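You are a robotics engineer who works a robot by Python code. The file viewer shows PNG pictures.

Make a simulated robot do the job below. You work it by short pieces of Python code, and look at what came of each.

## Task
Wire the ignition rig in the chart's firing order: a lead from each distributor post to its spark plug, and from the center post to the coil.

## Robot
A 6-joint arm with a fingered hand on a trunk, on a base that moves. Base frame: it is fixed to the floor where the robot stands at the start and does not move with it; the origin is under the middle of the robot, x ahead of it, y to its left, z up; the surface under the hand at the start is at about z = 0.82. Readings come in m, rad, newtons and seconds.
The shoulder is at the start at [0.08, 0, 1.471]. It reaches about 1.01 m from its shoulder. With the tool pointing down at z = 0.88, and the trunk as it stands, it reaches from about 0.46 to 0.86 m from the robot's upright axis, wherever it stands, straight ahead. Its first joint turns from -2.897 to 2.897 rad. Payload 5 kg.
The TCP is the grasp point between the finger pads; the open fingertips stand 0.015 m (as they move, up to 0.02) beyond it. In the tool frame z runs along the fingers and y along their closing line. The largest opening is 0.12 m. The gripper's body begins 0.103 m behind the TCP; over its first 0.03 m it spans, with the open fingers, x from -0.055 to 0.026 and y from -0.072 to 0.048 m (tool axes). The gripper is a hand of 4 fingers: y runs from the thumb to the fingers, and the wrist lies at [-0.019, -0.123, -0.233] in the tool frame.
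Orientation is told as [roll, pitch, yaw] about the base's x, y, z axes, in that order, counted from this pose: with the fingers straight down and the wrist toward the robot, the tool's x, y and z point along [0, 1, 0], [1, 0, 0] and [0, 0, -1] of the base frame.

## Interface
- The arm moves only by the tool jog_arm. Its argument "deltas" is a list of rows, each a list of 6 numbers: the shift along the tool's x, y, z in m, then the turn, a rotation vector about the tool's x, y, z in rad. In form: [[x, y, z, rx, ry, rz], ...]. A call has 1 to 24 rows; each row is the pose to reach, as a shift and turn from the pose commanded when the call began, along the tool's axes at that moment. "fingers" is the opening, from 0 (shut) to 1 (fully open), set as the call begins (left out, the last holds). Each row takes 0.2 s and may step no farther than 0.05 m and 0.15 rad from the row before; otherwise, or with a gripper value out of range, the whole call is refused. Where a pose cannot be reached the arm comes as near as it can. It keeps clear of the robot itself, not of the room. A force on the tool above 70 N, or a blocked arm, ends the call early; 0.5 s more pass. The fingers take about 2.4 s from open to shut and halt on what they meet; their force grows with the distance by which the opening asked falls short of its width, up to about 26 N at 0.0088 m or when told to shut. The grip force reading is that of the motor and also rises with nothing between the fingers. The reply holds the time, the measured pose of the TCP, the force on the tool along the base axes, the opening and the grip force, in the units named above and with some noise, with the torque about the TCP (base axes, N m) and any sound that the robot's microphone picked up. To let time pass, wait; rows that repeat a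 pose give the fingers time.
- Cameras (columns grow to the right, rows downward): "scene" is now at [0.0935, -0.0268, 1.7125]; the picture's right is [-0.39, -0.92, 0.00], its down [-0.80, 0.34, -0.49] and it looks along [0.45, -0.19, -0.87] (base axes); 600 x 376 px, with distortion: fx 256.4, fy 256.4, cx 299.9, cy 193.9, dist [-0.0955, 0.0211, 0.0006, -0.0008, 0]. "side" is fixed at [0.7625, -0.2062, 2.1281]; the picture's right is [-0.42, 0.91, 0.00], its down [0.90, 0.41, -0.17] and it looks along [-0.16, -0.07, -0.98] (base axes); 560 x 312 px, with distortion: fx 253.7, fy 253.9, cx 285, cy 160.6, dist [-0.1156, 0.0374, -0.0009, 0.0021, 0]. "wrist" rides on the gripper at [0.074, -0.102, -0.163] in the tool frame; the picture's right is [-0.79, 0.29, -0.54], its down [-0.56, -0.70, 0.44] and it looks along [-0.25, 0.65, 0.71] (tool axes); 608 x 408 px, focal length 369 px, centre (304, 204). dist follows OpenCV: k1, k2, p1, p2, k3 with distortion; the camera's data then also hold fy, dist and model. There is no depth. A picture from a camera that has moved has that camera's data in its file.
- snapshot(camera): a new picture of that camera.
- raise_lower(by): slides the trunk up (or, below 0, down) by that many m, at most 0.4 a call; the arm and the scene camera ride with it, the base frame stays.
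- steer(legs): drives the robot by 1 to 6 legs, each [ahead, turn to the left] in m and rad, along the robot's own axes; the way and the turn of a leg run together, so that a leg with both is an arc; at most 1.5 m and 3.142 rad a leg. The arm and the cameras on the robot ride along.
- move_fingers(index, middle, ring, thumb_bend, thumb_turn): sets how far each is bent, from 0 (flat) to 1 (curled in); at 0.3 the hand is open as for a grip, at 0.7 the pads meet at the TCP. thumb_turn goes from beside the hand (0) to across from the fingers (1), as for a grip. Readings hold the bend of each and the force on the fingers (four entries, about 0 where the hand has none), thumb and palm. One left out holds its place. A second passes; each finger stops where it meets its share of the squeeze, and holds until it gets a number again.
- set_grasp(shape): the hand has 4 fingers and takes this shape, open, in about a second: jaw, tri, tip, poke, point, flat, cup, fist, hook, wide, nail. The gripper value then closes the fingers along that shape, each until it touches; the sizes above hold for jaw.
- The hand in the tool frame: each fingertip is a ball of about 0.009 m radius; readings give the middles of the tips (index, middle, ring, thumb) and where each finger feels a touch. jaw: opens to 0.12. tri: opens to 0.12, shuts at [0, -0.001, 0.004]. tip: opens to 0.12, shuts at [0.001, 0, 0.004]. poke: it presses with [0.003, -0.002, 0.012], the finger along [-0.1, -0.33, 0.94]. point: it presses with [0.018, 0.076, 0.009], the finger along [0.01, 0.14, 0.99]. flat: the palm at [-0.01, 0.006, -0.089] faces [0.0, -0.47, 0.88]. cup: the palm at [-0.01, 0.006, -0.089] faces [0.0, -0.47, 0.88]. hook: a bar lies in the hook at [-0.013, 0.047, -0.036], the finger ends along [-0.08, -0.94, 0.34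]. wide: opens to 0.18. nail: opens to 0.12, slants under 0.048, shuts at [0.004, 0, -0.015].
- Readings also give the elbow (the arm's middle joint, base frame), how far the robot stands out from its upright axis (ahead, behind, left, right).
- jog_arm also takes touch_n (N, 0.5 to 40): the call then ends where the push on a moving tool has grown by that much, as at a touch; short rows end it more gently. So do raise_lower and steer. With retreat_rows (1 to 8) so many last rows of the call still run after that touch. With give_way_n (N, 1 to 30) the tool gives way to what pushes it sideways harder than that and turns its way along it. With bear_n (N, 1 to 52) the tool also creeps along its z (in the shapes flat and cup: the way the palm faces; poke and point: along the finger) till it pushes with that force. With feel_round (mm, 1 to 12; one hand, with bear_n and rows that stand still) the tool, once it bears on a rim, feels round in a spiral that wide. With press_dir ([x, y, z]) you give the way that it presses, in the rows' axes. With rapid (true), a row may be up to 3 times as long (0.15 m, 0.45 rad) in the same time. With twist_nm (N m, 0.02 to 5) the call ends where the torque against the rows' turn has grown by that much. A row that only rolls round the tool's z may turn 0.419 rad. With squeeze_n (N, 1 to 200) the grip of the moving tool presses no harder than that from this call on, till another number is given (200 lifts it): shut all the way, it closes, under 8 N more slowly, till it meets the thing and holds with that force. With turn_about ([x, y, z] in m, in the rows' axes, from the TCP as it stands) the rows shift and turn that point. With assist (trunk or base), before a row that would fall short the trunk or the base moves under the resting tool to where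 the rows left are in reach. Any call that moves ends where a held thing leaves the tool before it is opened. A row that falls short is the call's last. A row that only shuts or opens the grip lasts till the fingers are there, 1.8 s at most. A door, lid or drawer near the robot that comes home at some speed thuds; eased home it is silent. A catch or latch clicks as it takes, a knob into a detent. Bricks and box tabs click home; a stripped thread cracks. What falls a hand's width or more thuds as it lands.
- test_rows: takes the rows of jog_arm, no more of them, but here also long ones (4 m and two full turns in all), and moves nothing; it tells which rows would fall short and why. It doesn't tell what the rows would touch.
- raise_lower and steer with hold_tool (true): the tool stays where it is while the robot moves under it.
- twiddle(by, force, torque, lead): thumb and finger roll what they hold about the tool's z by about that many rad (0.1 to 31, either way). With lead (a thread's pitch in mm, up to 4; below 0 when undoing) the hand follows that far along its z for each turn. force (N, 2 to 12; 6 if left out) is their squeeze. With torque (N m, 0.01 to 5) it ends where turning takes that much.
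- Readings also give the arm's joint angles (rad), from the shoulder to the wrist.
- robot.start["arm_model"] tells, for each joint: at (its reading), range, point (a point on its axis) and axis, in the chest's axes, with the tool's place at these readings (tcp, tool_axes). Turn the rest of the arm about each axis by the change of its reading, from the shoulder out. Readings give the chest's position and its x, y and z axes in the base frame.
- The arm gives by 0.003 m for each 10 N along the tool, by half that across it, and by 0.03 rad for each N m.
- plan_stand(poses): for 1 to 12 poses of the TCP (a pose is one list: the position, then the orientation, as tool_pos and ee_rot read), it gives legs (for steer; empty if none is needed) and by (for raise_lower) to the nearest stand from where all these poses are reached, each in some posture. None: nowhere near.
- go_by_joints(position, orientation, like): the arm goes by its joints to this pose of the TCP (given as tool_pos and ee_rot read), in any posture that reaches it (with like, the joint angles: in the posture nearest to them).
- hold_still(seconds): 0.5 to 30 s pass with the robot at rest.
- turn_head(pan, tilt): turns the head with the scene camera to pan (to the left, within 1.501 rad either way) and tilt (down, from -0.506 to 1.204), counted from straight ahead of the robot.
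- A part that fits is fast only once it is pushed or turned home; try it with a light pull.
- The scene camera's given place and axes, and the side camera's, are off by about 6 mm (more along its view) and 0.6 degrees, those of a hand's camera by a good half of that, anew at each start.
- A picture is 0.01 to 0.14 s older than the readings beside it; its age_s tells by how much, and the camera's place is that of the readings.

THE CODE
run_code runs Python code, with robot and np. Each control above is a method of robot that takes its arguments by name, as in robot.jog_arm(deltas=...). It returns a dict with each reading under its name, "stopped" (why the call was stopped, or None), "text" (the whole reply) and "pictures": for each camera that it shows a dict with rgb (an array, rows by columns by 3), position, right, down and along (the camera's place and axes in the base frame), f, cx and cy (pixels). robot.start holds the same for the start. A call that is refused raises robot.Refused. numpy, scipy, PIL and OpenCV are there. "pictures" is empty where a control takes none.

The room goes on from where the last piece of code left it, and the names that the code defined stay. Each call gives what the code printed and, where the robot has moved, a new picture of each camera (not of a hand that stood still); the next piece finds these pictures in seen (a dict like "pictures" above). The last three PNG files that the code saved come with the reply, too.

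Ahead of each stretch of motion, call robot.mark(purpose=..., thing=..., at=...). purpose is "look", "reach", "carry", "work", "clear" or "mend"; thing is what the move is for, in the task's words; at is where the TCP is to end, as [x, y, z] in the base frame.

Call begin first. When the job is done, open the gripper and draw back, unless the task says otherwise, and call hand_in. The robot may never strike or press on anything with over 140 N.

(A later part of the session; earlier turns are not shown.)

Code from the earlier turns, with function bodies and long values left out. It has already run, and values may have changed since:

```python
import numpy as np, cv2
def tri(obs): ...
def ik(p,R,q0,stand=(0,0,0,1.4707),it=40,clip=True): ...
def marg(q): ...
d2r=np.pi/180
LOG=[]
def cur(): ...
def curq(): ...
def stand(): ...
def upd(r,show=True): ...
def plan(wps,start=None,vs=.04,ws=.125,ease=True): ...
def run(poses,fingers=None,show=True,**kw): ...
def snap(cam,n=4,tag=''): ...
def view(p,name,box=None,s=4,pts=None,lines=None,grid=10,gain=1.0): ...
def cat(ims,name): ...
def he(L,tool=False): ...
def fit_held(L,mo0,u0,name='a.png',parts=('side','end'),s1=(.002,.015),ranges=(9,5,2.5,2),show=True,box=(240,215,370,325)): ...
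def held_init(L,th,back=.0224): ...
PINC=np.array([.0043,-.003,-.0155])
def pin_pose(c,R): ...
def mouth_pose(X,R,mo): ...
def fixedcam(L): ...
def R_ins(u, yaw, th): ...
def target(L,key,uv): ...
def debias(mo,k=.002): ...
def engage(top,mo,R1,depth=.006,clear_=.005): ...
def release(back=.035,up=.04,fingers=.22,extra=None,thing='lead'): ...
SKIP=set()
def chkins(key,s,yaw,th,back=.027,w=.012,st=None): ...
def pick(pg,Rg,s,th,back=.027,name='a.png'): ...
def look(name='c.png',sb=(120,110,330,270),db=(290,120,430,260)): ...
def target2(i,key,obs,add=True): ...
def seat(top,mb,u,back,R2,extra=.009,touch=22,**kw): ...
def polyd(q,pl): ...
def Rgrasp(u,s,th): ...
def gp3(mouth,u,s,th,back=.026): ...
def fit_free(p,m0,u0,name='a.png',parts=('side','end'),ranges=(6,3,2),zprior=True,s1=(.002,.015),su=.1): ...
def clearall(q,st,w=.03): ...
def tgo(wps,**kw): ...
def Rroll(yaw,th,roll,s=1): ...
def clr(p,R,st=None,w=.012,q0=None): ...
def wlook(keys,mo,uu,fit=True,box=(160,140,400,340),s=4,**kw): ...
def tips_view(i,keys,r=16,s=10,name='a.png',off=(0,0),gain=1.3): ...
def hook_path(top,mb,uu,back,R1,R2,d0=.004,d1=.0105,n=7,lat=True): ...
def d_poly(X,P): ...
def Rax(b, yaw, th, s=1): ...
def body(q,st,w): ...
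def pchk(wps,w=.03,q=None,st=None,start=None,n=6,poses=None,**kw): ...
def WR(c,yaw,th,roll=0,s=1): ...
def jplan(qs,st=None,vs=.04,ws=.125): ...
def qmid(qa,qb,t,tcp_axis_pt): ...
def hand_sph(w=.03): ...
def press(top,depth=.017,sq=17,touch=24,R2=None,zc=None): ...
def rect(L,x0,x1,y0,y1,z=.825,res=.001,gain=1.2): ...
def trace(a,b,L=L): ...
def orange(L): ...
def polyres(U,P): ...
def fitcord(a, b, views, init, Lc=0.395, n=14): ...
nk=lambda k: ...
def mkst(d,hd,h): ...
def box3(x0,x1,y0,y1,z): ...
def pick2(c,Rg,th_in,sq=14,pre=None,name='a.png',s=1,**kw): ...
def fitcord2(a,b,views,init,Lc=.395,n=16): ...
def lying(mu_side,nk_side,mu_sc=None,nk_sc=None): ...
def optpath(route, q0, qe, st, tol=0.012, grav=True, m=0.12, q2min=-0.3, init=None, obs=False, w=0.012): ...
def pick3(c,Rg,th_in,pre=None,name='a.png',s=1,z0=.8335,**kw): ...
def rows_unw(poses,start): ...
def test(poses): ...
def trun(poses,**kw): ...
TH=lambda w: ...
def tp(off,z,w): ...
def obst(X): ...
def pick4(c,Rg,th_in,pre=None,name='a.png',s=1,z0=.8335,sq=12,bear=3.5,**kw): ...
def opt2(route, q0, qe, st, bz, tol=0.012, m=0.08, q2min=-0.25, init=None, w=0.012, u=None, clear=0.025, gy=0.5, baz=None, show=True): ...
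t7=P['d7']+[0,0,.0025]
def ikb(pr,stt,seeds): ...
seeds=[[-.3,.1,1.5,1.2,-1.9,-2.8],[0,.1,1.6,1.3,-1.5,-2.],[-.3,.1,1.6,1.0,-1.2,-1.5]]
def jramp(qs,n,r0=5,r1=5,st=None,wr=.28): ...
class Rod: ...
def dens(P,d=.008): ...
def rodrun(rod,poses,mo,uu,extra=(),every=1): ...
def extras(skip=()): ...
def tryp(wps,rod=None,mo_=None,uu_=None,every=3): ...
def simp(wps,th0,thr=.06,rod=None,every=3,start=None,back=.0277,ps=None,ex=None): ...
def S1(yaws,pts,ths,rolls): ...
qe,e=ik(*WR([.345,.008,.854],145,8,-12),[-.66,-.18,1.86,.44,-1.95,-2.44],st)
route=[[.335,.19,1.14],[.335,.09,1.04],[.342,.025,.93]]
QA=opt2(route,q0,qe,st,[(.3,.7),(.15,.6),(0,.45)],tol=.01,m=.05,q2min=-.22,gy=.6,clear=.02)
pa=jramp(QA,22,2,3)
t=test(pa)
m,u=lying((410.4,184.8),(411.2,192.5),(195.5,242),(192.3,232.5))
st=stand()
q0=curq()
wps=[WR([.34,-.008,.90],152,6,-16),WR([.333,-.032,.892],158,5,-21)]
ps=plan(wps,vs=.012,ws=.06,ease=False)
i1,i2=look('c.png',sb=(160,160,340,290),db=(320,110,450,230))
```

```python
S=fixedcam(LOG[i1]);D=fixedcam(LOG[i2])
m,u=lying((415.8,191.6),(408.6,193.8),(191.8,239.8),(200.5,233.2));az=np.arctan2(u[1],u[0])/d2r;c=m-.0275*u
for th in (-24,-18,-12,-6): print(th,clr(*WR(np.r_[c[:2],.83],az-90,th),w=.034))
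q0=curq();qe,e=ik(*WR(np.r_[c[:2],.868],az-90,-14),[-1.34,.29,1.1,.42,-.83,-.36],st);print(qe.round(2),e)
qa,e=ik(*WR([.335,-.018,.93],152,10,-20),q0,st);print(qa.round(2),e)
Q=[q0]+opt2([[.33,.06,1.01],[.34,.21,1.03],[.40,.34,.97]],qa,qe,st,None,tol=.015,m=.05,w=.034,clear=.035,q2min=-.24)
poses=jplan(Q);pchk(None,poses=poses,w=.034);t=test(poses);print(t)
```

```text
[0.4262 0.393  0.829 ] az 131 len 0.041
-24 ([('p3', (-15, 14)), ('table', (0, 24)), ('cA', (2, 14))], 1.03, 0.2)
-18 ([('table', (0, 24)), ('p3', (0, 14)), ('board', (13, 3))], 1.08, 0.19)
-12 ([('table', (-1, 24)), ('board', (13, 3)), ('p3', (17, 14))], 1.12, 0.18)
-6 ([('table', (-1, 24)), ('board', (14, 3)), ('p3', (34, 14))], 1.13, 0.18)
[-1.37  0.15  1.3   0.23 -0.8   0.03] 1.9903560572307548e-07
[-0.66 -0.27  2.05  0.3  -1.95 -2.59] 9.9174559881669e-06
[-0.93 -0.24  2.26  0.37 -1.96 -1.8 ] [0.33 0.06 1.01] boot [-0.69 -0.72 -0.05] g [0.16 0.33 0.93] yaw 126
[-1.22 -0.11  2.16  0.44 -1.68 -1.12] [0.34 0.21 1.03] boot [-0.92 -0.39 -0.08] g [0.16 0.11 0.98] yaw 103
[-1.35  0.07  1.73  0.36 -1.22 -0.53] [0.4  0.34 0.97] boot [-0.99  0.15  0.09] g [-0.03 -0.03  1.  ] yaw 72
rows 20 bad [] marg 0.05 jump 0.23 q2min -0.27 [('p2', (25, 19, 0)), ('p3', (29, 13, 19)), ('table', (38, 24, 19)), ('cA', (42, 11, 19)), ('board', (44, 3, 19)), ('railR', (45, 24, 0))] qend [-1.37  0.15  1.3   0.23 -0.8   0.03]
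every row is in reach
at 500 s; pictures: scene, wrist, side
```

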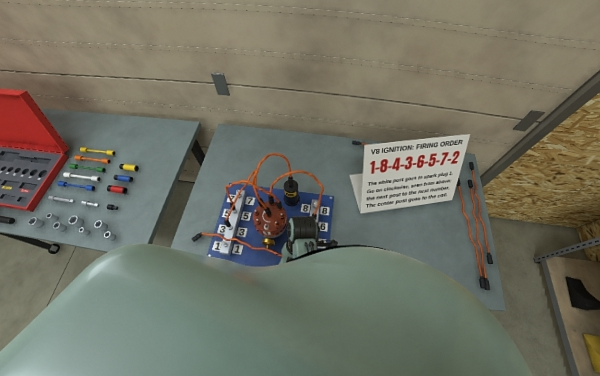

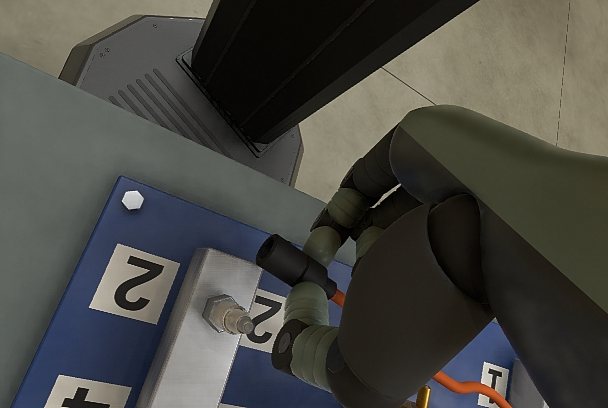

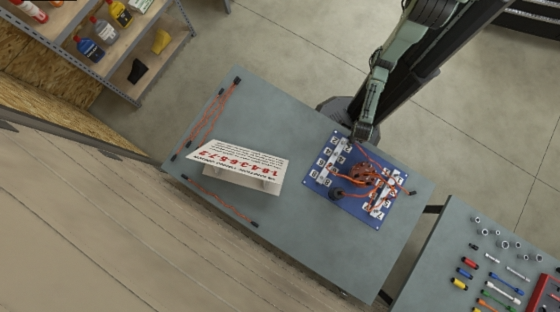

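```python
robot.mark(purpose='clear',thing='stiff end of lead 7',at=poses[1][0].round(3).tolist())
r=upd(robot.jog_arm(deltas=[[0]*6],fingers=.28))
robot.mark(purpose='reach',thing='limp end of lead 7',at=[round(c[0],3),round(c[1],3),.815])
r=run(poses)
iw=snap('wrist',2);view(LOG[iw]['p'],'b.png',None,1.6,grid=40)
m,u=fit_free(he(LOG[iw]),m,u,'a.png',ranges=(16,8,4,2))
i1,i2=look('c.png',sb=(160,160,340,290),db=(320,110,450,230))
```

```text
t 501.6 stop None p [0.3376, -0.0272, 0.8776] e [-0.088, 0.366, 2.762] F [0.1, 0.2, -0.5] w 0.0342 g 0.0 q [-0.693, -0.269, 0.0, 1.936, 0.199, -1.88, -2.674] h 1.5491
   | mean force: [0.19, 0.01, -0.03]
   | joints allow a turn about the tool's z of: [0.175, -0.524]
t 506.1 stop None p [0.4474, 0.3736, 0.8529] e [0.244, -0.003, 0.72] F [0.2, -0.3, 0.0] w 0.0337 g 0.2 q [-1.374, 0.147, 0.0, 1.309, 0.23, -0.799, 0.026] h 1.5491
   | joints allow a turn about the tool's z of: [1.92, -1.396]
mouth [0.4255 0.3882 0.8284] az 139.1 pitch 15.1 (24, 25, 0.27)
at 506 s; pictures: scene, wrist, side, b.png, a.png, c.png
```

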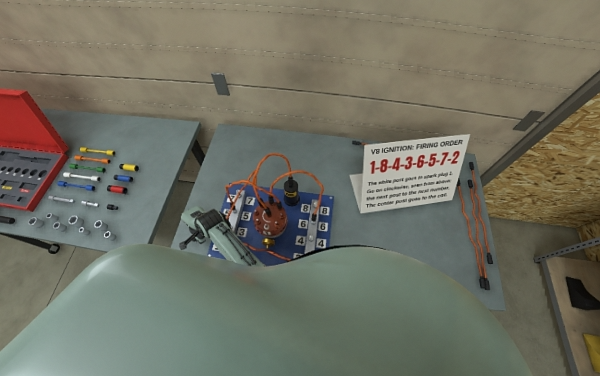

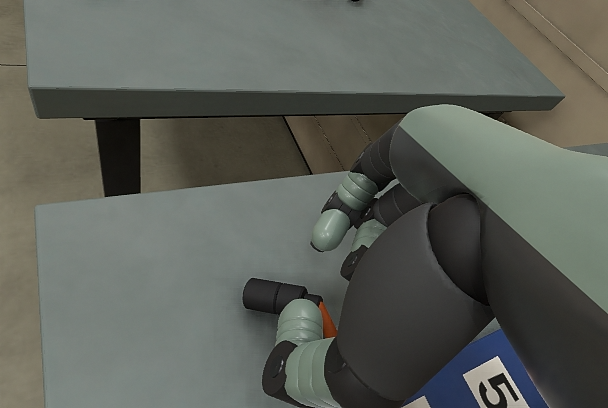

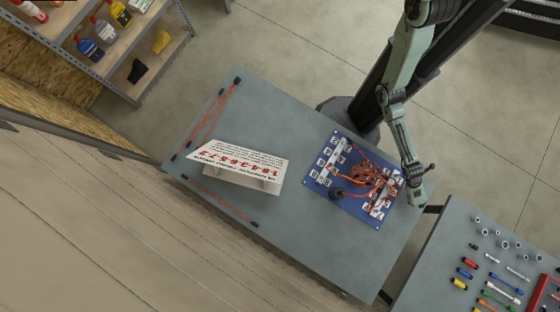

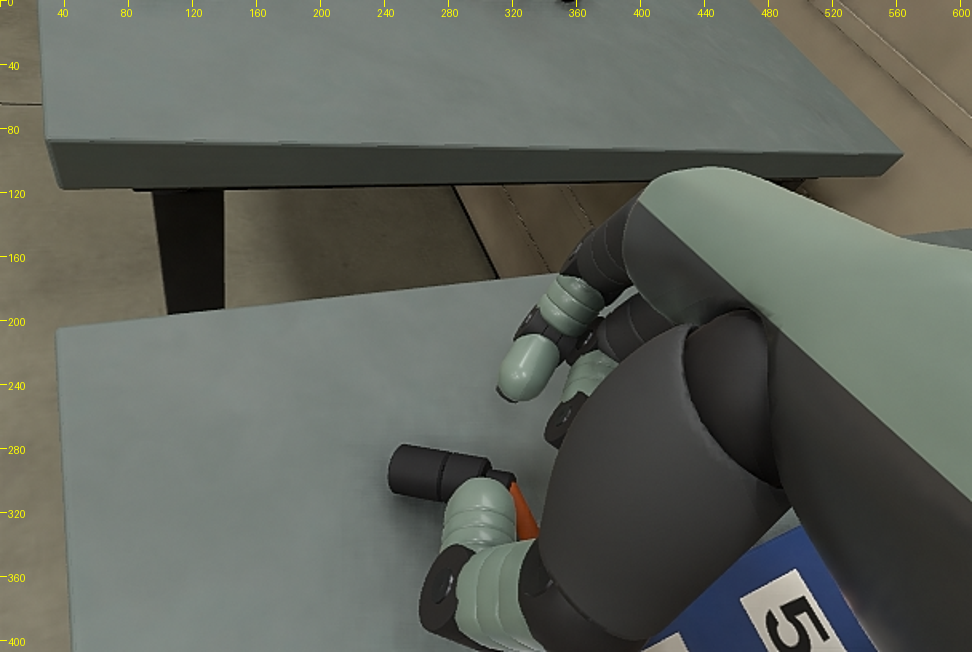

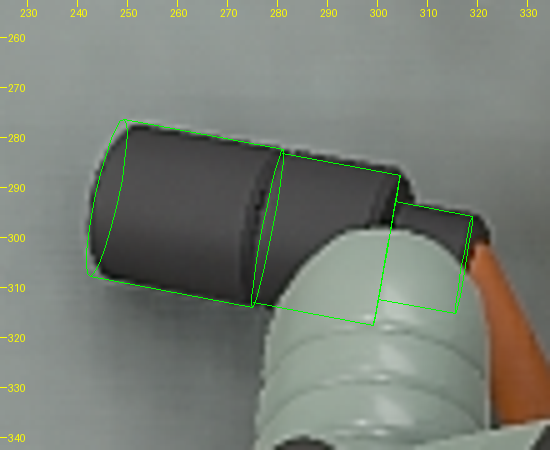

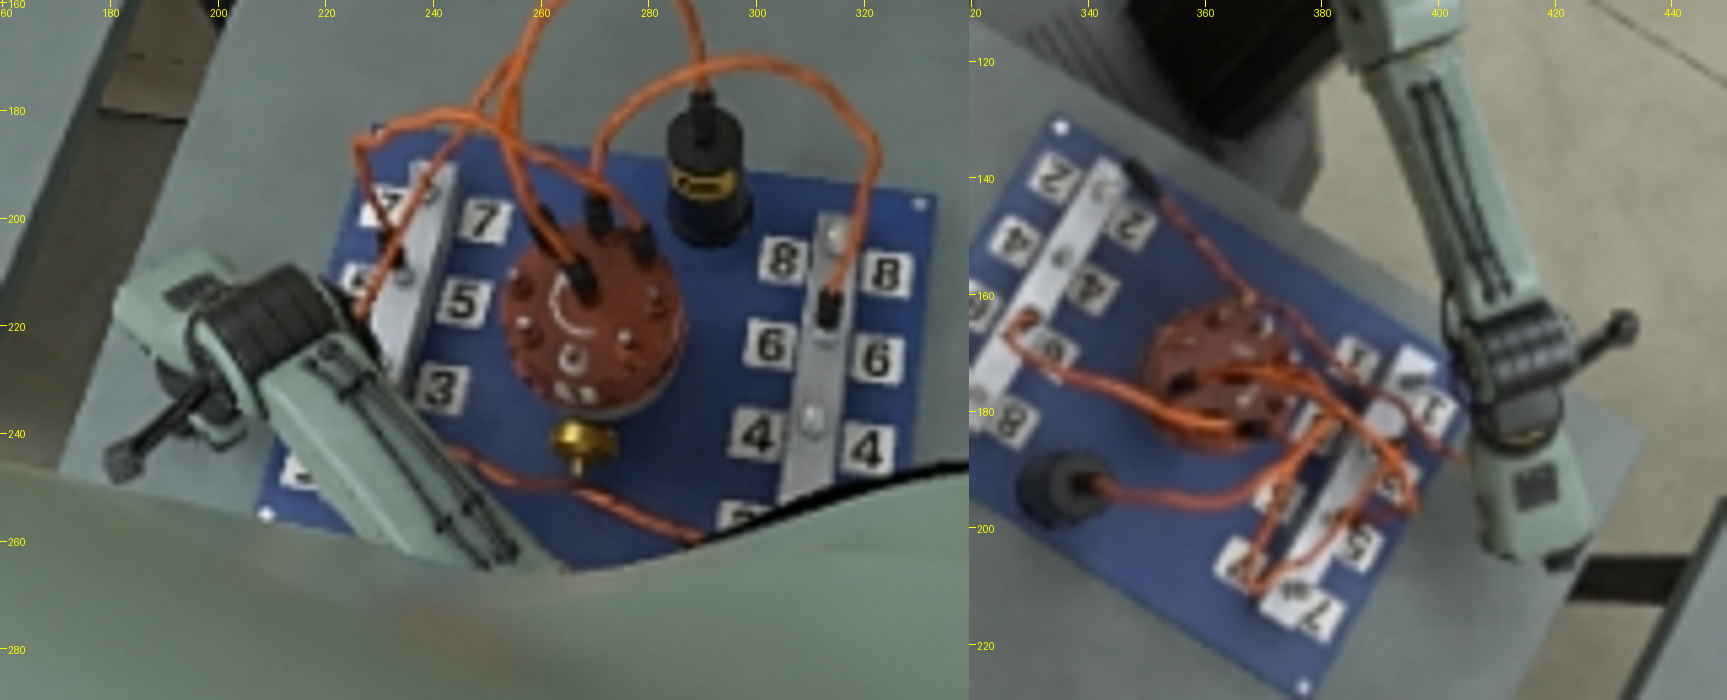

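```python
az=np.arctan2(u[1],u[0])/d2r;c=m-.027*u;print(c)
Rg=Rroll(az-90,-4,2)
print(clr(*pin_pose(c,Rg),w=.034))
def pick_air(c,Rg,th_in,pre,sq=14,name='a.png',s=1,tn=3):
    ps=plan(pre+[pin_pose(c,Rg)],vs=.01,ws=.06,ease=True)
    r=run(ps[:-2],show=False) if len(ps)>2 else None
    r=run(ps[-2:]+[ps[-1]],touch_n=tn,show=False)
    p,R=cur();t=p+np.array(r['fingertips'])@R.T;print('touch',bool(r['stopped']),t[[0,3]].mean(0).round(4),'aim',c.round(4),r['touch'])
    r=upd(robot.jog_arm(deltas=[[0]*6]*2,fingers=0,squeeze_n=sq))
    i=snap('wrist',1,'picked')
    return fit_held(LOG[i],*held_init(LOG[i],s*th_in*d2r,.026),name,ranges=(14,8,4,2))[:2]
mo,uu=pick_air(c-[0,0,.0008],Rg,72,[pin_pose(c+[0,0,.015],Rg)])
```

```text
[0.4452 0.3712 0.8355]
([('table', (5, 24)), ('board', (13, 3)), ('p3', (29, 14))], 1.15, 0.17)
Traceback (most recent call last):
  File "code257", line 12, in <module>
    mo,uu=pick_air(c-[0,0,.0008],Rg,72,[pin_pose(c+[0,0,.015],Rg)])
          ~~~~~~~~^^^^^^^^^^^^^^^^^^^^^^^^^^^^^^^^^^^^^^^^^^^^^^^^^
  File "code257", line 8, in pick_air
    p,R=cur();t=p+np.array(r['fingertips'])@R.T;print('touch',bool(r['stopped']),t[[0,3]].mean(0).round(4),'aim',c.round(4),r['touch'])
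                                                                                                                            ~^^^^^^^^^
KeyError: 'touch'
at 509 s; pictures: scene, wrist, side
```

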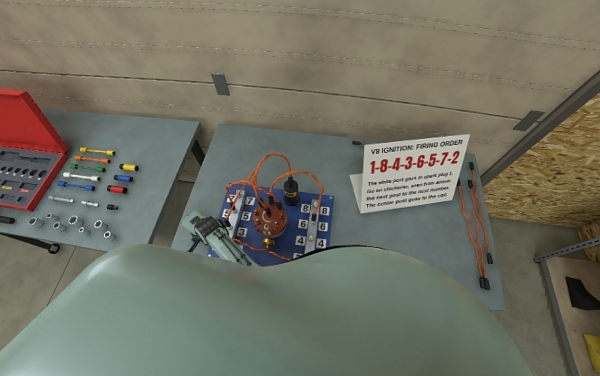

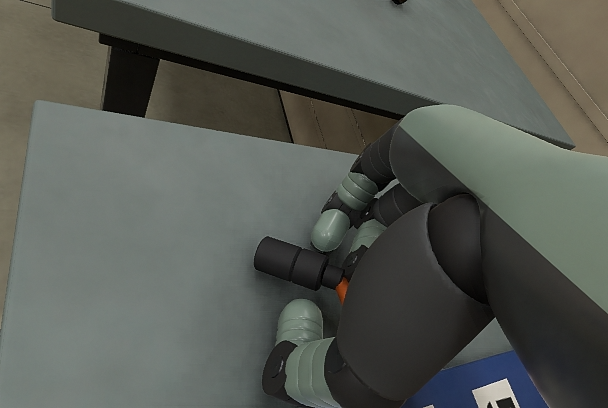

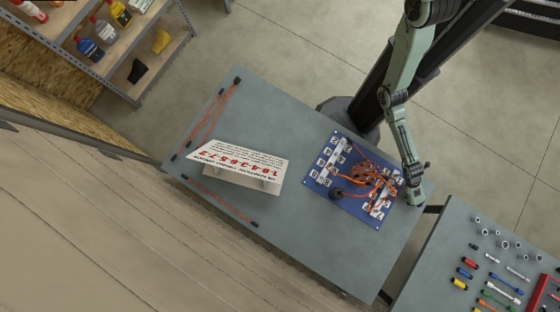

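```python
def pick_air(c,Rg,th_in,pre,sq=14,name='a.png',s=1,tn=3):
    ps=plan(pre+[pin_pose(c,Rg)],vs=.01,ws=.06,ease=True)
    r=run(ps[:-2],show=False) if len(ps)>2 else None
    r=run(ps[-2:]+[ps[-1]],touch_n=tn,show=False)
    p,R=cur();t=p+np.array(r['fingertips'])@R.T;print('touch',bool(r['stopped']),t[[0,3]].mean(0).round(4),'aim',c.round(4),r.get('touch'))
    return shut(th_in,sq,name,s)
def shut(th_in,sq=14,name='a.png',s=1):
    r=upd(robot.jog_arm(deltas=[[0]*6]*2,fingers=0,squeeze_n=sq))
    i=snap('wrist',1,'picked')
    return fit_held(LOG[i],*held_init(LOG[i],s*th_in*d2r,.026),name,ranges=(14,8,4,2))[:2]
iw=snap('wrist',2);m,u=fit_free(he(LOG[iw]),m,u,'b.png',ranges=(6,3,2))
p,R=cur();mid=p+R@PINC;d=m-.027*u-mid;print('boot-pinch (tool)',R.T@d)
if np.abs(R.T@d).max()<.003: mo,uu=shut(72,14)
```

```text
mouth [0.4262 0.3875 0.8276] az 131.7 pitch 30.4 (25, 25, 0.12)
boot-pinch (tool) [ 0.0041 -0.0012 -0.0063]
at 509 s; pictures: b.png
```

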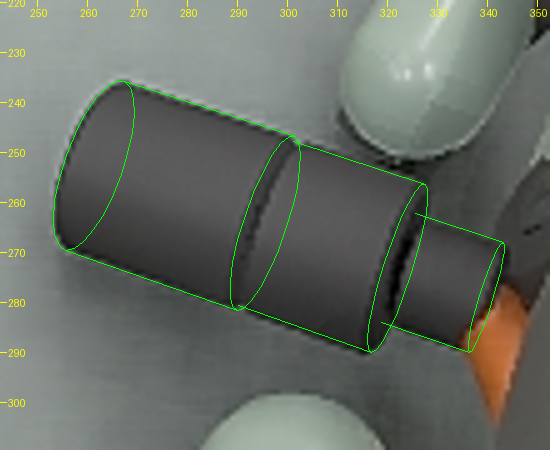

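```python
iws=[k for k in range(len(LOG)) if LOG[k]['cam']=='wrist'][-2:];W0,W1=he(LOG[iws[0]]),he(LOG[iws[1]])
a,ea=tri([(W0,(246.5,292)),(W1,(261.2,252.5))]);b,eb=tri([(W0,(319.5,306)),(W1,(340.8,279.5))]);print(a,ea,b,eb,np.linalg.norm(a-b))
v=(a-b)/np.linalg.norm(a-b);print('az',np.arctan2(v[1],v[0])/d2r,'pitch',np.arcsin(-v[2])/d2r)
m2,u2=fit_free(W0,m,u,'a.png',ranges=(6,3,2))
```

```text
[0.4267 0.3883 0.8262] [0.0003304821635887422, 0.00033048216358879225] [0.4537 0.3604 0.8455] [0.00044301815231375215, 0.0004430181523138561] 0.04340354493652668
az 133.97799838020165 pitch 26.34046525837265
mouth [0.4282 0.3869 0.8271] az 129.6 pitch 35.2 (25, 25, 0.11)
at 509 s; pictures: a.png
```

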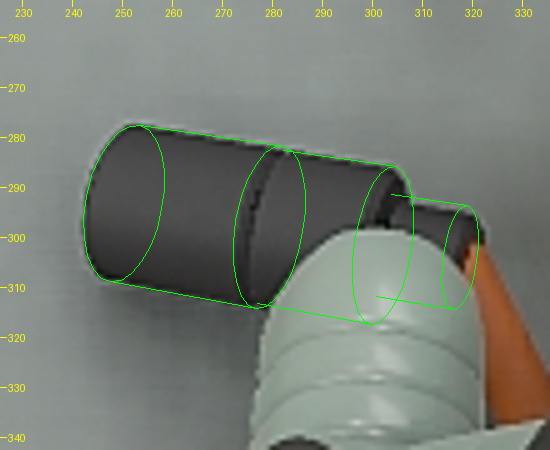

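```python
az,pt=132.5,29;u=np.array([np.cos(az*d2r)*np.cos(pt*d2r),np.sin(az*d2r)*np.cos(pt*d2r),-np.sin(pt*d2r)]);m=np.array([.4265,.3878,.8275]);c=m-.0265*u
Rg=Rroll(az-90,12,2);print(clr(*pin_pose(c,Rg),w=.034))
mo,uu=pick_air(c,Rg,73,[])
```

```text
([('table', (10, 24)), ('board', (20, 3)), ('railL', (59, 21))], 1.17, 0.18)
touch False [0.4441 0.3695 0.8398] aim [0.4422 0.3707 0.8403] None
t 512.6 stop None p [0.449, 0.3657, 0.825] e [-0.209, -0.038, 0.738] F [-0.2, 0.6, 0.5] w 0.0091 g 14.0 q [-1.597, 0.173, 0.0, 1.21, -0.468, -0.796, 0.419] h 1.5491
   | mean force: [0.01, -0.08, -0.19]
   | touch: [[0.005, 0.0048, -0.0152], -, -, [0.0037, -0.0113, -0.016]]
   | joints allow a turn about the tool's z of: [1.222, -1.745]
held mouth [ 0.0302 -0.0058 -0.0085] u [ 0.9511 -0.1188  0.285 ] th 73.3 uy -6.8 back 0.0272 off [ 0.0003  0.0005 -0.0007] (25, 25, 0.09)
at 513 s; pictures: scene, wrist, side, a.png
```

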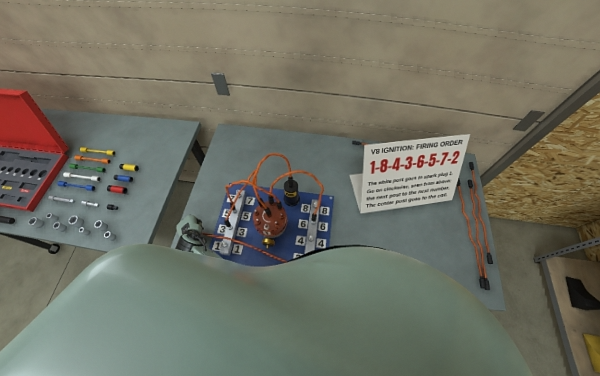

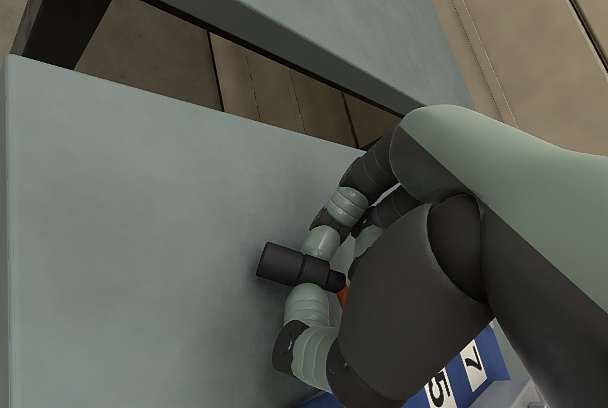

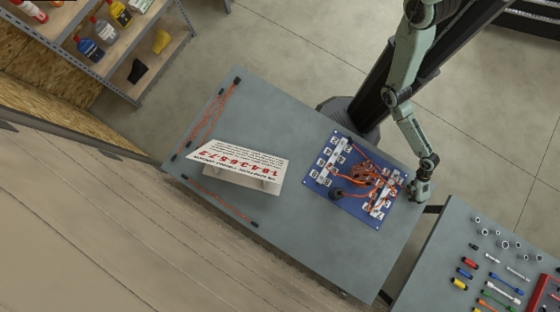

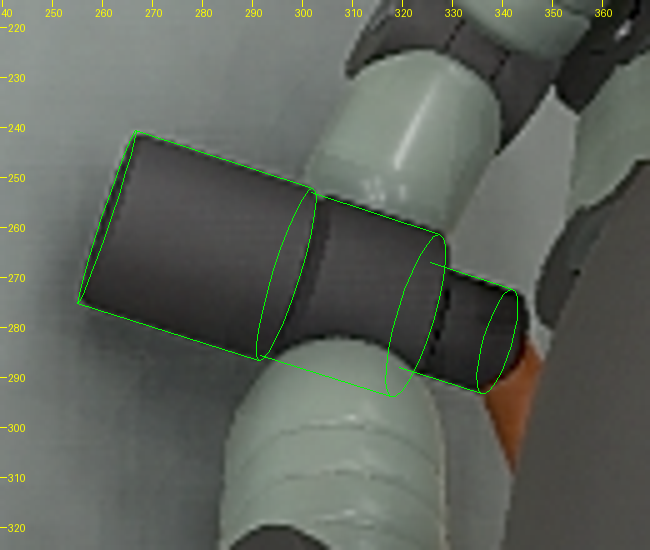

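```python
st=stand();q0=curq();p,R=cur();qp,e=ik(p+[0,0,.025],R,q0,st)
route=[[.425,.355,.96],[.37,.30,1.10],[.345,.305,1.20],[.365,.37,1.25],[.41,.41,1.272]]
init=[[-1.17,.25,1.32,.8,-1.2,-.53],[-1.04,.19,1.69,1.07,-1.64,-.5],[-1.04,.3,1.88,1.22,-1.8,-.49],[-1.15,.4,1.85,1.2,-1.7,-.5],[-1.17,.5,1.77,1.13,-1.63,-.57]]
QU=opt2(route,qp,None,st,[(-.25,.3),(-.1,.4),(0,.4),(0,.4),(0,.4)],tol=.01,m=.07,init=init,gy=.55,baz=[None]*4+[(92,10)])
pa=[(p+[0,0,z],R) for z in (.005,.014,.025)]+jramp(QU,21,1,6);pchk(None,poses=pa,w=.012);t=test(pa);print(t)
if 'every row' in t:
    robot.mark(purpose='carry',thing='lead 7 to its distributor post',at=pin_pose(t7+[0,0,.01],Rroll(122,66,0))[0].round(3).tolist())
    r=run(pa)
    i=snap('wrist',1);mo,uu,im=fit_held(LOG[i],mo,uu,'a.png')
    ims=[view(robot.snapshot(camera='scene')['pictures']['scene'],None,(70,140,250,270),3,grid=20) for k in range(3)];cat(ims,'b.png')
```

```text
[-1.48  0.09  1.69 -0.07 -1.16  0.25] [0.425 0.355 0.96 ] boot [-0.69  0.69 -0.21] g [-0.07  0.03  1.  ] yaw 38
[-1.33 -0.02  2.2   0.25 -1.51  0.11] [0.37 0.3  1.1 ] boot [-0.78  0.63 -0.02] g [-0.27 -0.01  0.96] yaw 44
[-1.26  0.06  2.36  0.51 -1.67 -0.01] [0.345 0.305 1.2  ] boot [-0.91  0.42  0.01] g [-0.32 -0.16  0.93] yaw 58
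[-1.28  0.28  2.18  0.71 -1.69 -0.14] [0.365 0.37  1.25 ] boot [-0.98  0.19 -0.  ] g [-0.31 -0.27  0.91] yaw 72
[-1.25  0.47  1.92  0.85 -1.7  -0.29] [0.41  0.41  1.272] boot [-1.    0.02 -0.  ] g [-0.31 -0.3   0.9 ] yaw 82
max step 0.03 0.104
rows 24 bad [] marg 0.2 jump 0.12 q2min -0.02 [('table', (14, 24, 0)), ('board', (27, 3, 0)), ('railL', (64, 4, 0)), ('p1', (67, 13, 0)), ('p3', (71, 11, 3)), ('cA', (78, 11, 0))] qend [-1.25  0.47  1.92  0.85 -1.7  -0.29]
every row is in reach
t 519.0 stop None p [0.4096, 0.4209, 1.2586] e [0.327, -0.304, 1.427] F [1.0, 0.5, 0.4] w 0.0098 g 14.0 q [-1.257, 0.473, 0.0, 1.918, 0.845, -1.7, -0.279] h 1.5491
   | touch: [[0.0051, 0.006, -0.0156], -, -, [0.0041, -0.0107, -0.0162]]
   | joints allow a turn about the tool's z of: [1.222, -1.047]
held mouth [ 0.0309 -0.0032 -0.0084] u [ 0.9591 -0.0213  0.2824] th 73.6 uy -1.2 back 0.0273 off [0.     0.0006 0.    ] (25, 25, 0.11)
at 520 s; pictures: scene, wrist, side, a.png, b.png
```

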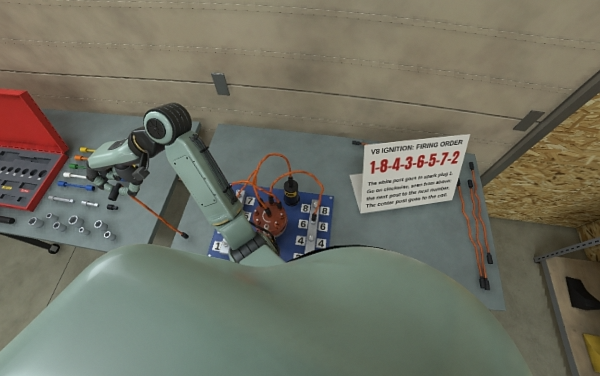

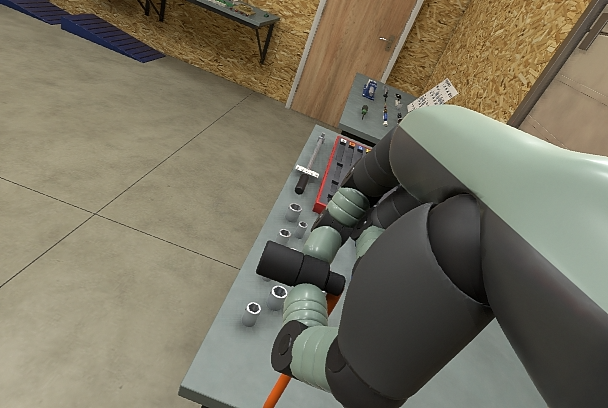

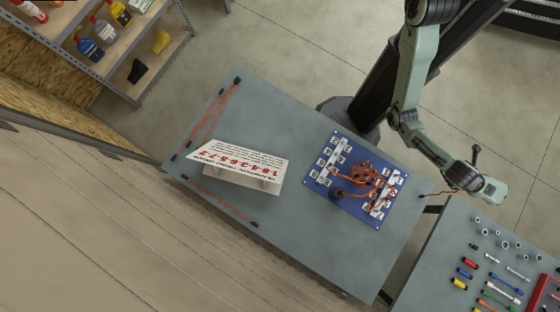

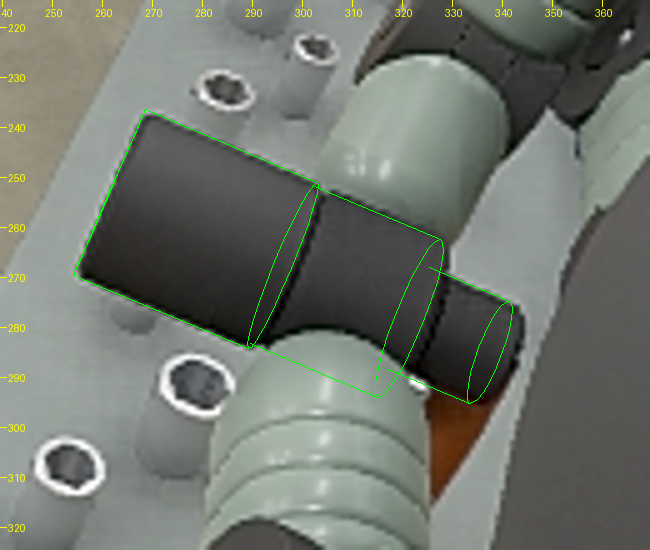

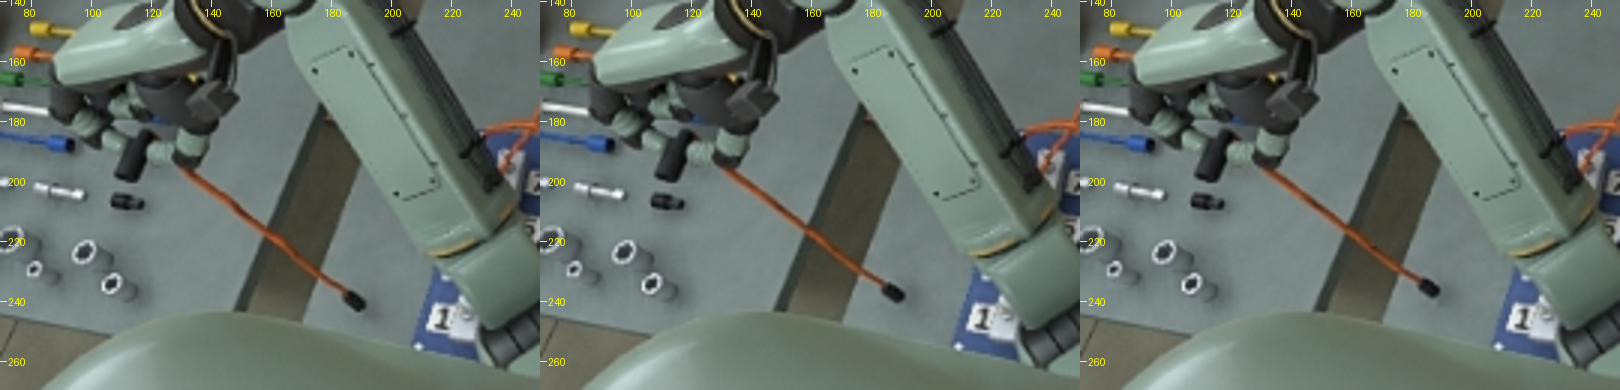

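```python
SKIP.add('d7');st=stand();q0=curq()
for yaw in (112,118,124):
  for th in (58,64):
    for ro in (0,4):
        o=[]
        for z in (.013,-.018):
            pr=mouth_pose(t7+[0,0,z],Rroll(yaw,th,ro),mo);q=ikb(pr,st,seeds)
            if q is None:o.append(None);continue
            X,rad=body(q,st,.012);o.append((round(float(marg(q)),2),round(float(q[1]),2),sorted([(k,round(float((v-rad).min())*1000)) for k,v in obst(X).items()],key=lambda kv:kv[1])[:2]))
        print(yaw,th,ro,o)
```

```text
112 58 0 [(0.44, -0.23, [('dc', 8), ('cH', 14)]), (0.36, -0.23, [('dc', 0), ('cB', 9)])]
112 58 4 [(0.45, -0.21, [('dc', 9), ('cH', 12)]), (0.37, -0.21, [('dc', 3), ('d5', 11)])]
112 64 0 [(0.3, -0.26, [('dc', 13), ('d5', 18)]), (0.22, -0.26, [('dc', 8), ('d2', 8)])]
112 64 4 [(0.32, -0.24, [('dc', 14), ('cH', 17)]), (0.23, -0.24, [('d2', 9), ('dc', 10)])]
118 58 0 [(0.4, -0.18, [('dc', 11), ('d5', 13)]), (0.32, -0.18, [('dc', 3), ('d2', 8)])]
118 58 4 [(0.4, -0.16, [('dc', 12), ('d5', 14)]), (0.33, -0.16, [('dc', 5), ('d5', 10)])]
118 64 0 [(0.27, -0.21, [('dc', 16), ('d5', 16)]), (0.18, -0.2, [('d2', 6), ('dc', 11)])]
118 64 4 [(0.29, -0.19, [('dc', 17), ('d5', 17)]), (0.2, -0.18, [('d2', 8), ('dc', 12)])]
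124 58 0 [(0.32, -0.13, [('d5', 12), ('cH', 13)]), (0.27, -0.13, [('dc', 6), ('d2', 6)])]
124 58 4 [(0.3, -0.11, [('d5', 12), ('cH', 13)]), (0.29, -0.1, [('dc', 7), ('d5', 8)])]
124 64 0 [(0.23, -0.15, [('d5', 14), ('cH', 15)]), (0.15, -0.15, [('d2', 4), ('d5', 10)])]
124 64 4 [(0.26, -0.13, [('d5', 15), ('cH', 16)]), (0.17, -0.13, [('d2', 6), ('d5', 11)])]
at 520 s; pictures: none, as the robot has not moved
```

```python
R1=Rroll(118,63,4);qe=ikb(mouth_pose(t7+[0,0,.013],R1,mo),st,seeds);print(qe.round(2))
route=[[.41,.385,1.25],[.405,.31,1.232],[.39,.19,1.17],[.385,.085,1.105],[.435,.03,1.068]]
bz=[(-.1,.3),(-.15,.3),(-.45,.3),(-.75,0),(-1,-.5)]
init=[q0,[-1.02,.35,1.87,1.21,-1.75,-.81],[-.74,.13,2,1.3,-1.9,-1.2],[-.41,-.05,1.98,1.33,-1.95,-1.72],[-.2,-.1,1.9,1.3,-1.8,-2.2]]
Q2=opt2(route,q0,qe,st,bz,baz=[None,None,(125,28),(120,18),None],m=.06,init=init,q2min=-.22)
pp=jramp(Q2,34,7,3);pchk(None,poses=pp,w=.012);t=test(pp);print(t)
if 'every row' in t:
    r=run(pp)
    i,mo,uu=wlook(['d7','d2','d1','d8','d4'],mo,uu)
    i1,i2=look('c.png',sb=(140,140,340,290),db=(330,110,470,250))
```

```text
[-0.26 -0.18  1.85  1.25 -1.59 -2.69]
[-1.18  0.4   1.91  0.98 -1.66 -0.49] [0.41  0.385 1.25 ] boot [-1.    0.01 -0.03] g [-0.24 -0.4   0.89] yaw 89
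[-1.02  0.27  2.01  1.16 -1.72 -0.74] [0.405 0.31  1.232] boot [-0.98 -0.09 -0.15] g [-0.11 -0.49  0.87] yaw 98
[-0.75  0.06  2.1   1.26 -1.85 -1.11] [0.39 0.19 1.17] boot [-0.94 -0.11 -0.32] g [ 0.07 -0.49  0.87] yaw 106
[-0.42 -0.12  2.11  1.26 -1.92 -1.58] [0.385 0.085 1.105] boot [-0.85 -0.03 -0.52] g [ 0.29 -0.45  0.85] yaw 108
[-0.23 -0.17  2.02  1.24 -1.8  -2.12] [0.435 0.03  1.068] boot [-0.58  0.03 -0.82] g [ 0.64 -0.31  0.7 ] yaw 112
max step 0.022 0.077
rows 34 bad [] marg 0.09 jump 0.11 q2min -0.18 [('d5', (16, 25, 33)), ('dc', (17, 23, 33)), ('cH', (17, 25, 33)), ('cB', (20, 24, 33)), ('d2', (38, 0, 33)), ('d6', (43, 24, 33))] qend [-0.26 -0.18  1.85  1.25 -1.59 -2.69]
every row is in reach
t 525.3 stop None p [0.3928, 0.174, 1.1396] e [-0.124, -0.508, 1.861] F [0.0, -0.3, 0.3] w 0.0097 g 13.8 q [-0.674, 0.009, 0.0, 2.105, 1.262, -1.869, -1.216] h 1.5491
   | touch: [[0.005, 0.006, -0.0149], -, -, [0.0049, -0.0107, -0.016]]
   | joints allow a turn about the tool's z of: [2.443, -0.175]
t 529.2 stop None p [0.4942, 0.0395, 1.0212] e [-1.099, -0.071, 2.064] F [-1.4, 0.6, 0.1] w 0.0093 g 13.3 q [-0.253, -0.18, 0.0, 1.848, 1.246, -1.595, -2.695] h 1.5491
   | touch: [[0.0052, 0.0061, -0.0153], -, -, [0.0028, -0.0109, -0.0156]]
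   | joints allow a turn about the tool's z of: [0.873, -0.524]
held mouth [ 0.0292 -0.0023 -0.0069] u [0.936  0.0153 0.3516] th 69.4 uy 0.9 back 0.0268 off [ 0.0001  0.0004 -0.0003] (24, 25, 0.1)
{'d7': (234.3, 244.6), 'd2': (253.2, 180.0), 'd1': (270.4, 151.6), 'd8': (275.3, 167.7), 'd4': (269.3, 207.7)}
at 529 s; pictures: scene, wrist, side, b.png, a.png, c.png
```

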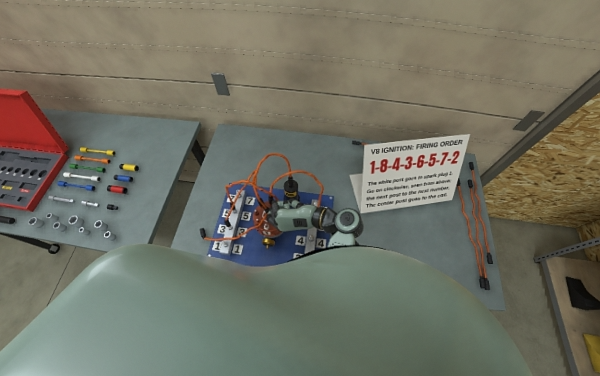

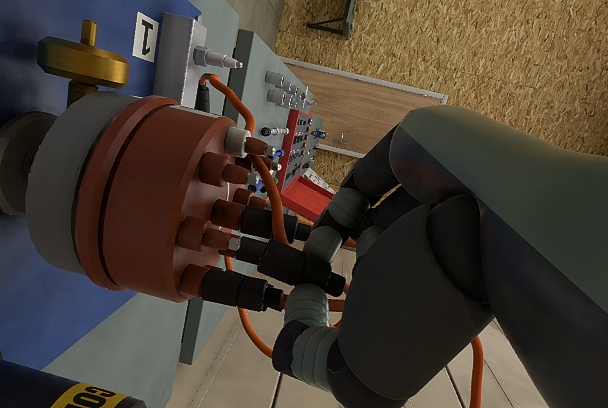

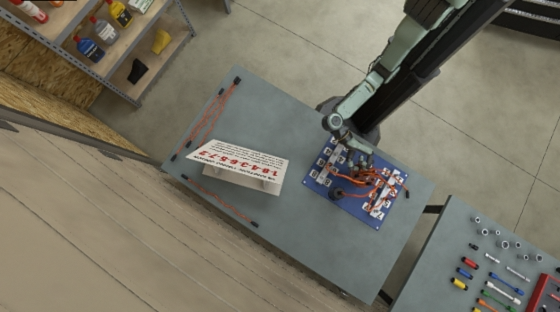

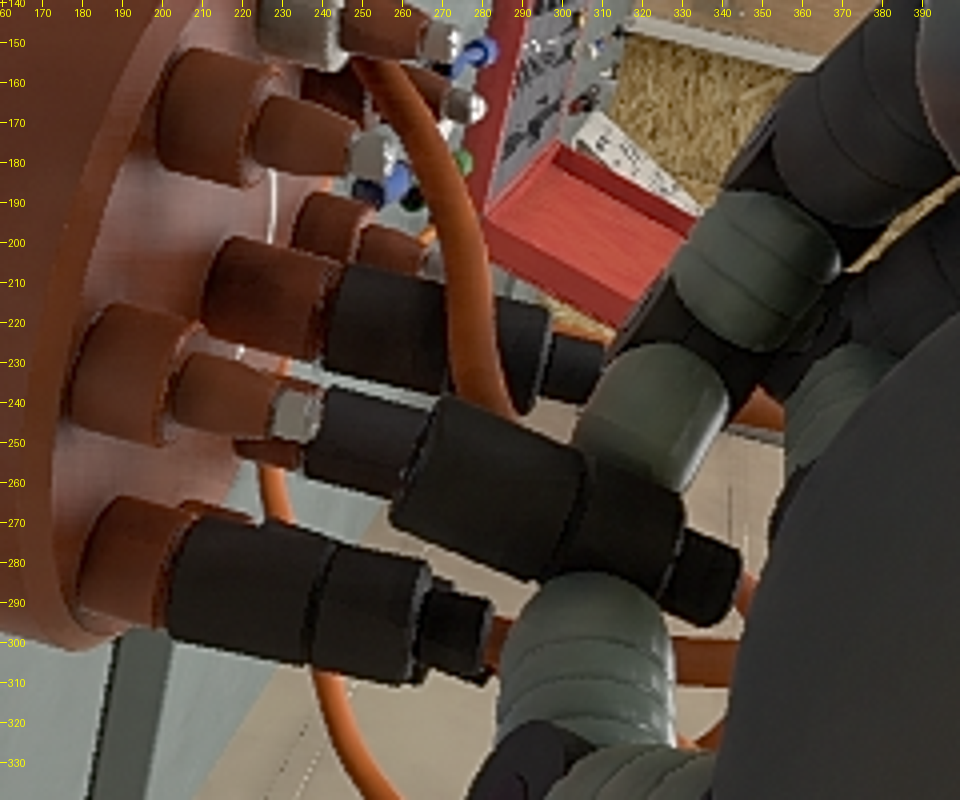

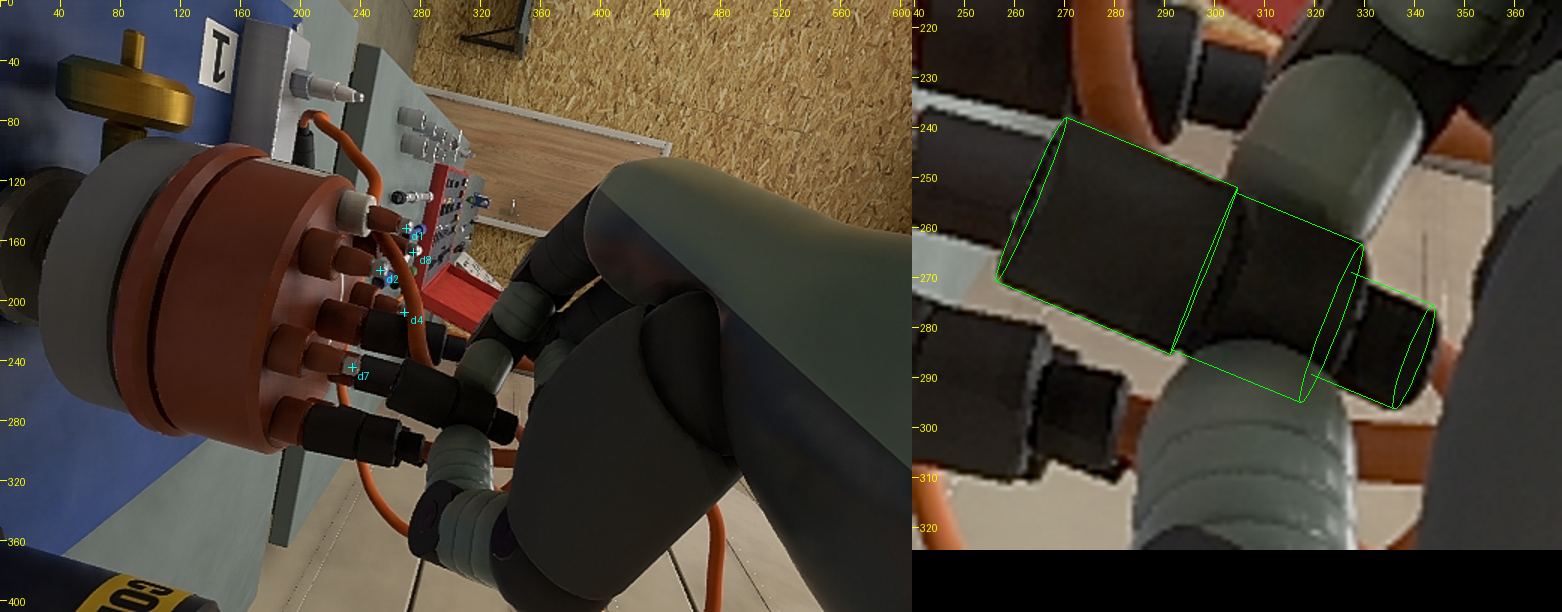

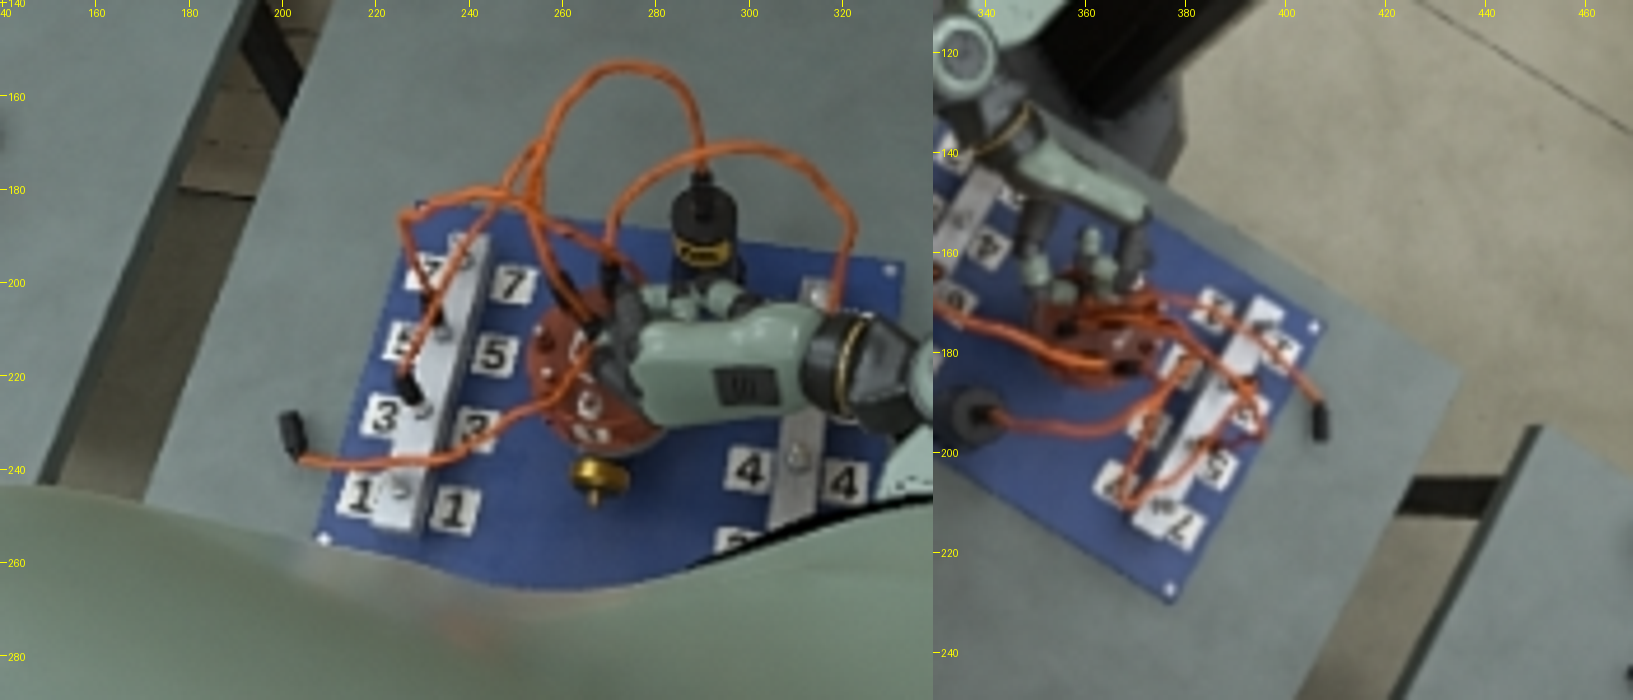

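```python
tips_view(i,['d7','d2','d1','d8'],r=16,s=11,name='b.png')
```

```text
at 529 s; pictures: b.png
```

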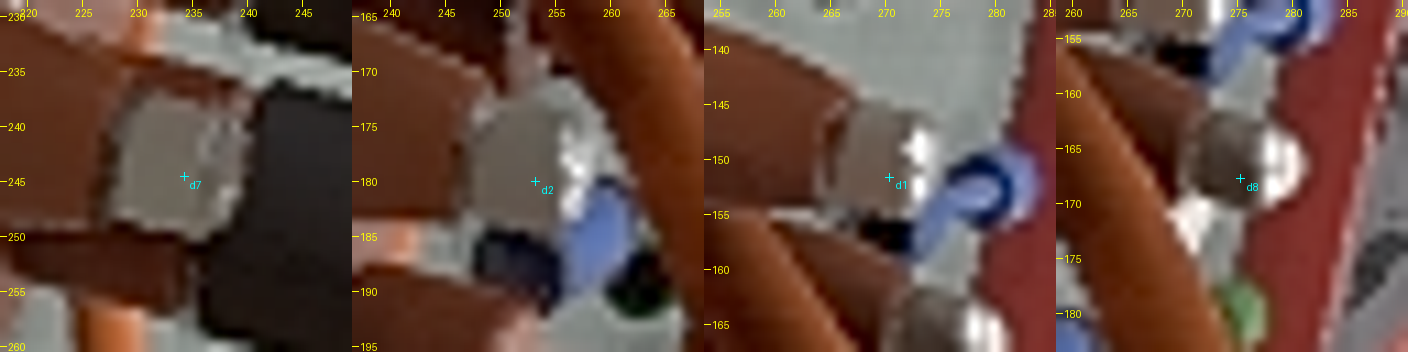

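```python
top=target2(i,'d7',{'d7':(233.6,243.5),'d2':(252.5,178.9),'d1':(269.6,150.4),'d8':(274.6,166.2)})
p,R1=cur();mb=debias(mo,.0012)
A,B=hook_path(top,mb,uu,.0268,R1,Rroll(118,64,3),n=3)
ps=plan([A[0]],vs=.004,ws=.06,ease=False)+A[1:]+B
pchk(None,poses=ps,w=.012)
robot.mark(purpose='work',thing='lead 7 boot onto distributor post 7',at=(ps[-1][0]-[0,0,.008]).round(3).tolist())
r=trun(ps,touch_n=8)
i=snap('wrist',1);view(LOG[i]['p'],'a.png',(180,150,380,330),5,gain=1.6)
```

```text
pnp res 0.3 shift [-0.0005 -0.0001 -0.0004]
tilt 8 az -9
rows 9 bad [] marg 0.21 jump 0.02 q2min -0.2 [('d2', (12, 0, 8)), ('dc', (14, 22, 6)), ('d5', (14, 25, 5)), ('cH', (18, 25, 0)), ('cB', (19, 18, 3)), ('d1', (22, 0, 8))] qend [-0.25 -0.2   1.79  1.25 -1.56 -2.79]
t 531.4 stop None p [0.4917, 0.0415, 1.0001] e [-1.121, -0.052, 2.06] F [1.9, 0.7, 3.7] w 0.0092 g 14.9 q [-0.255, -0.199, 0.0, 1.792, 1.25, -1.555, -2.787] h 1.5491
   | touch: [[0.0045, 0.0066, -0.015], -, -, [0.0029, -0.0109, -0.0152]]
   | joints allow a turn about the tool's z of: [0.873, -0.524]
at 531 s; pictures: scene, wrist, side, a.png
```

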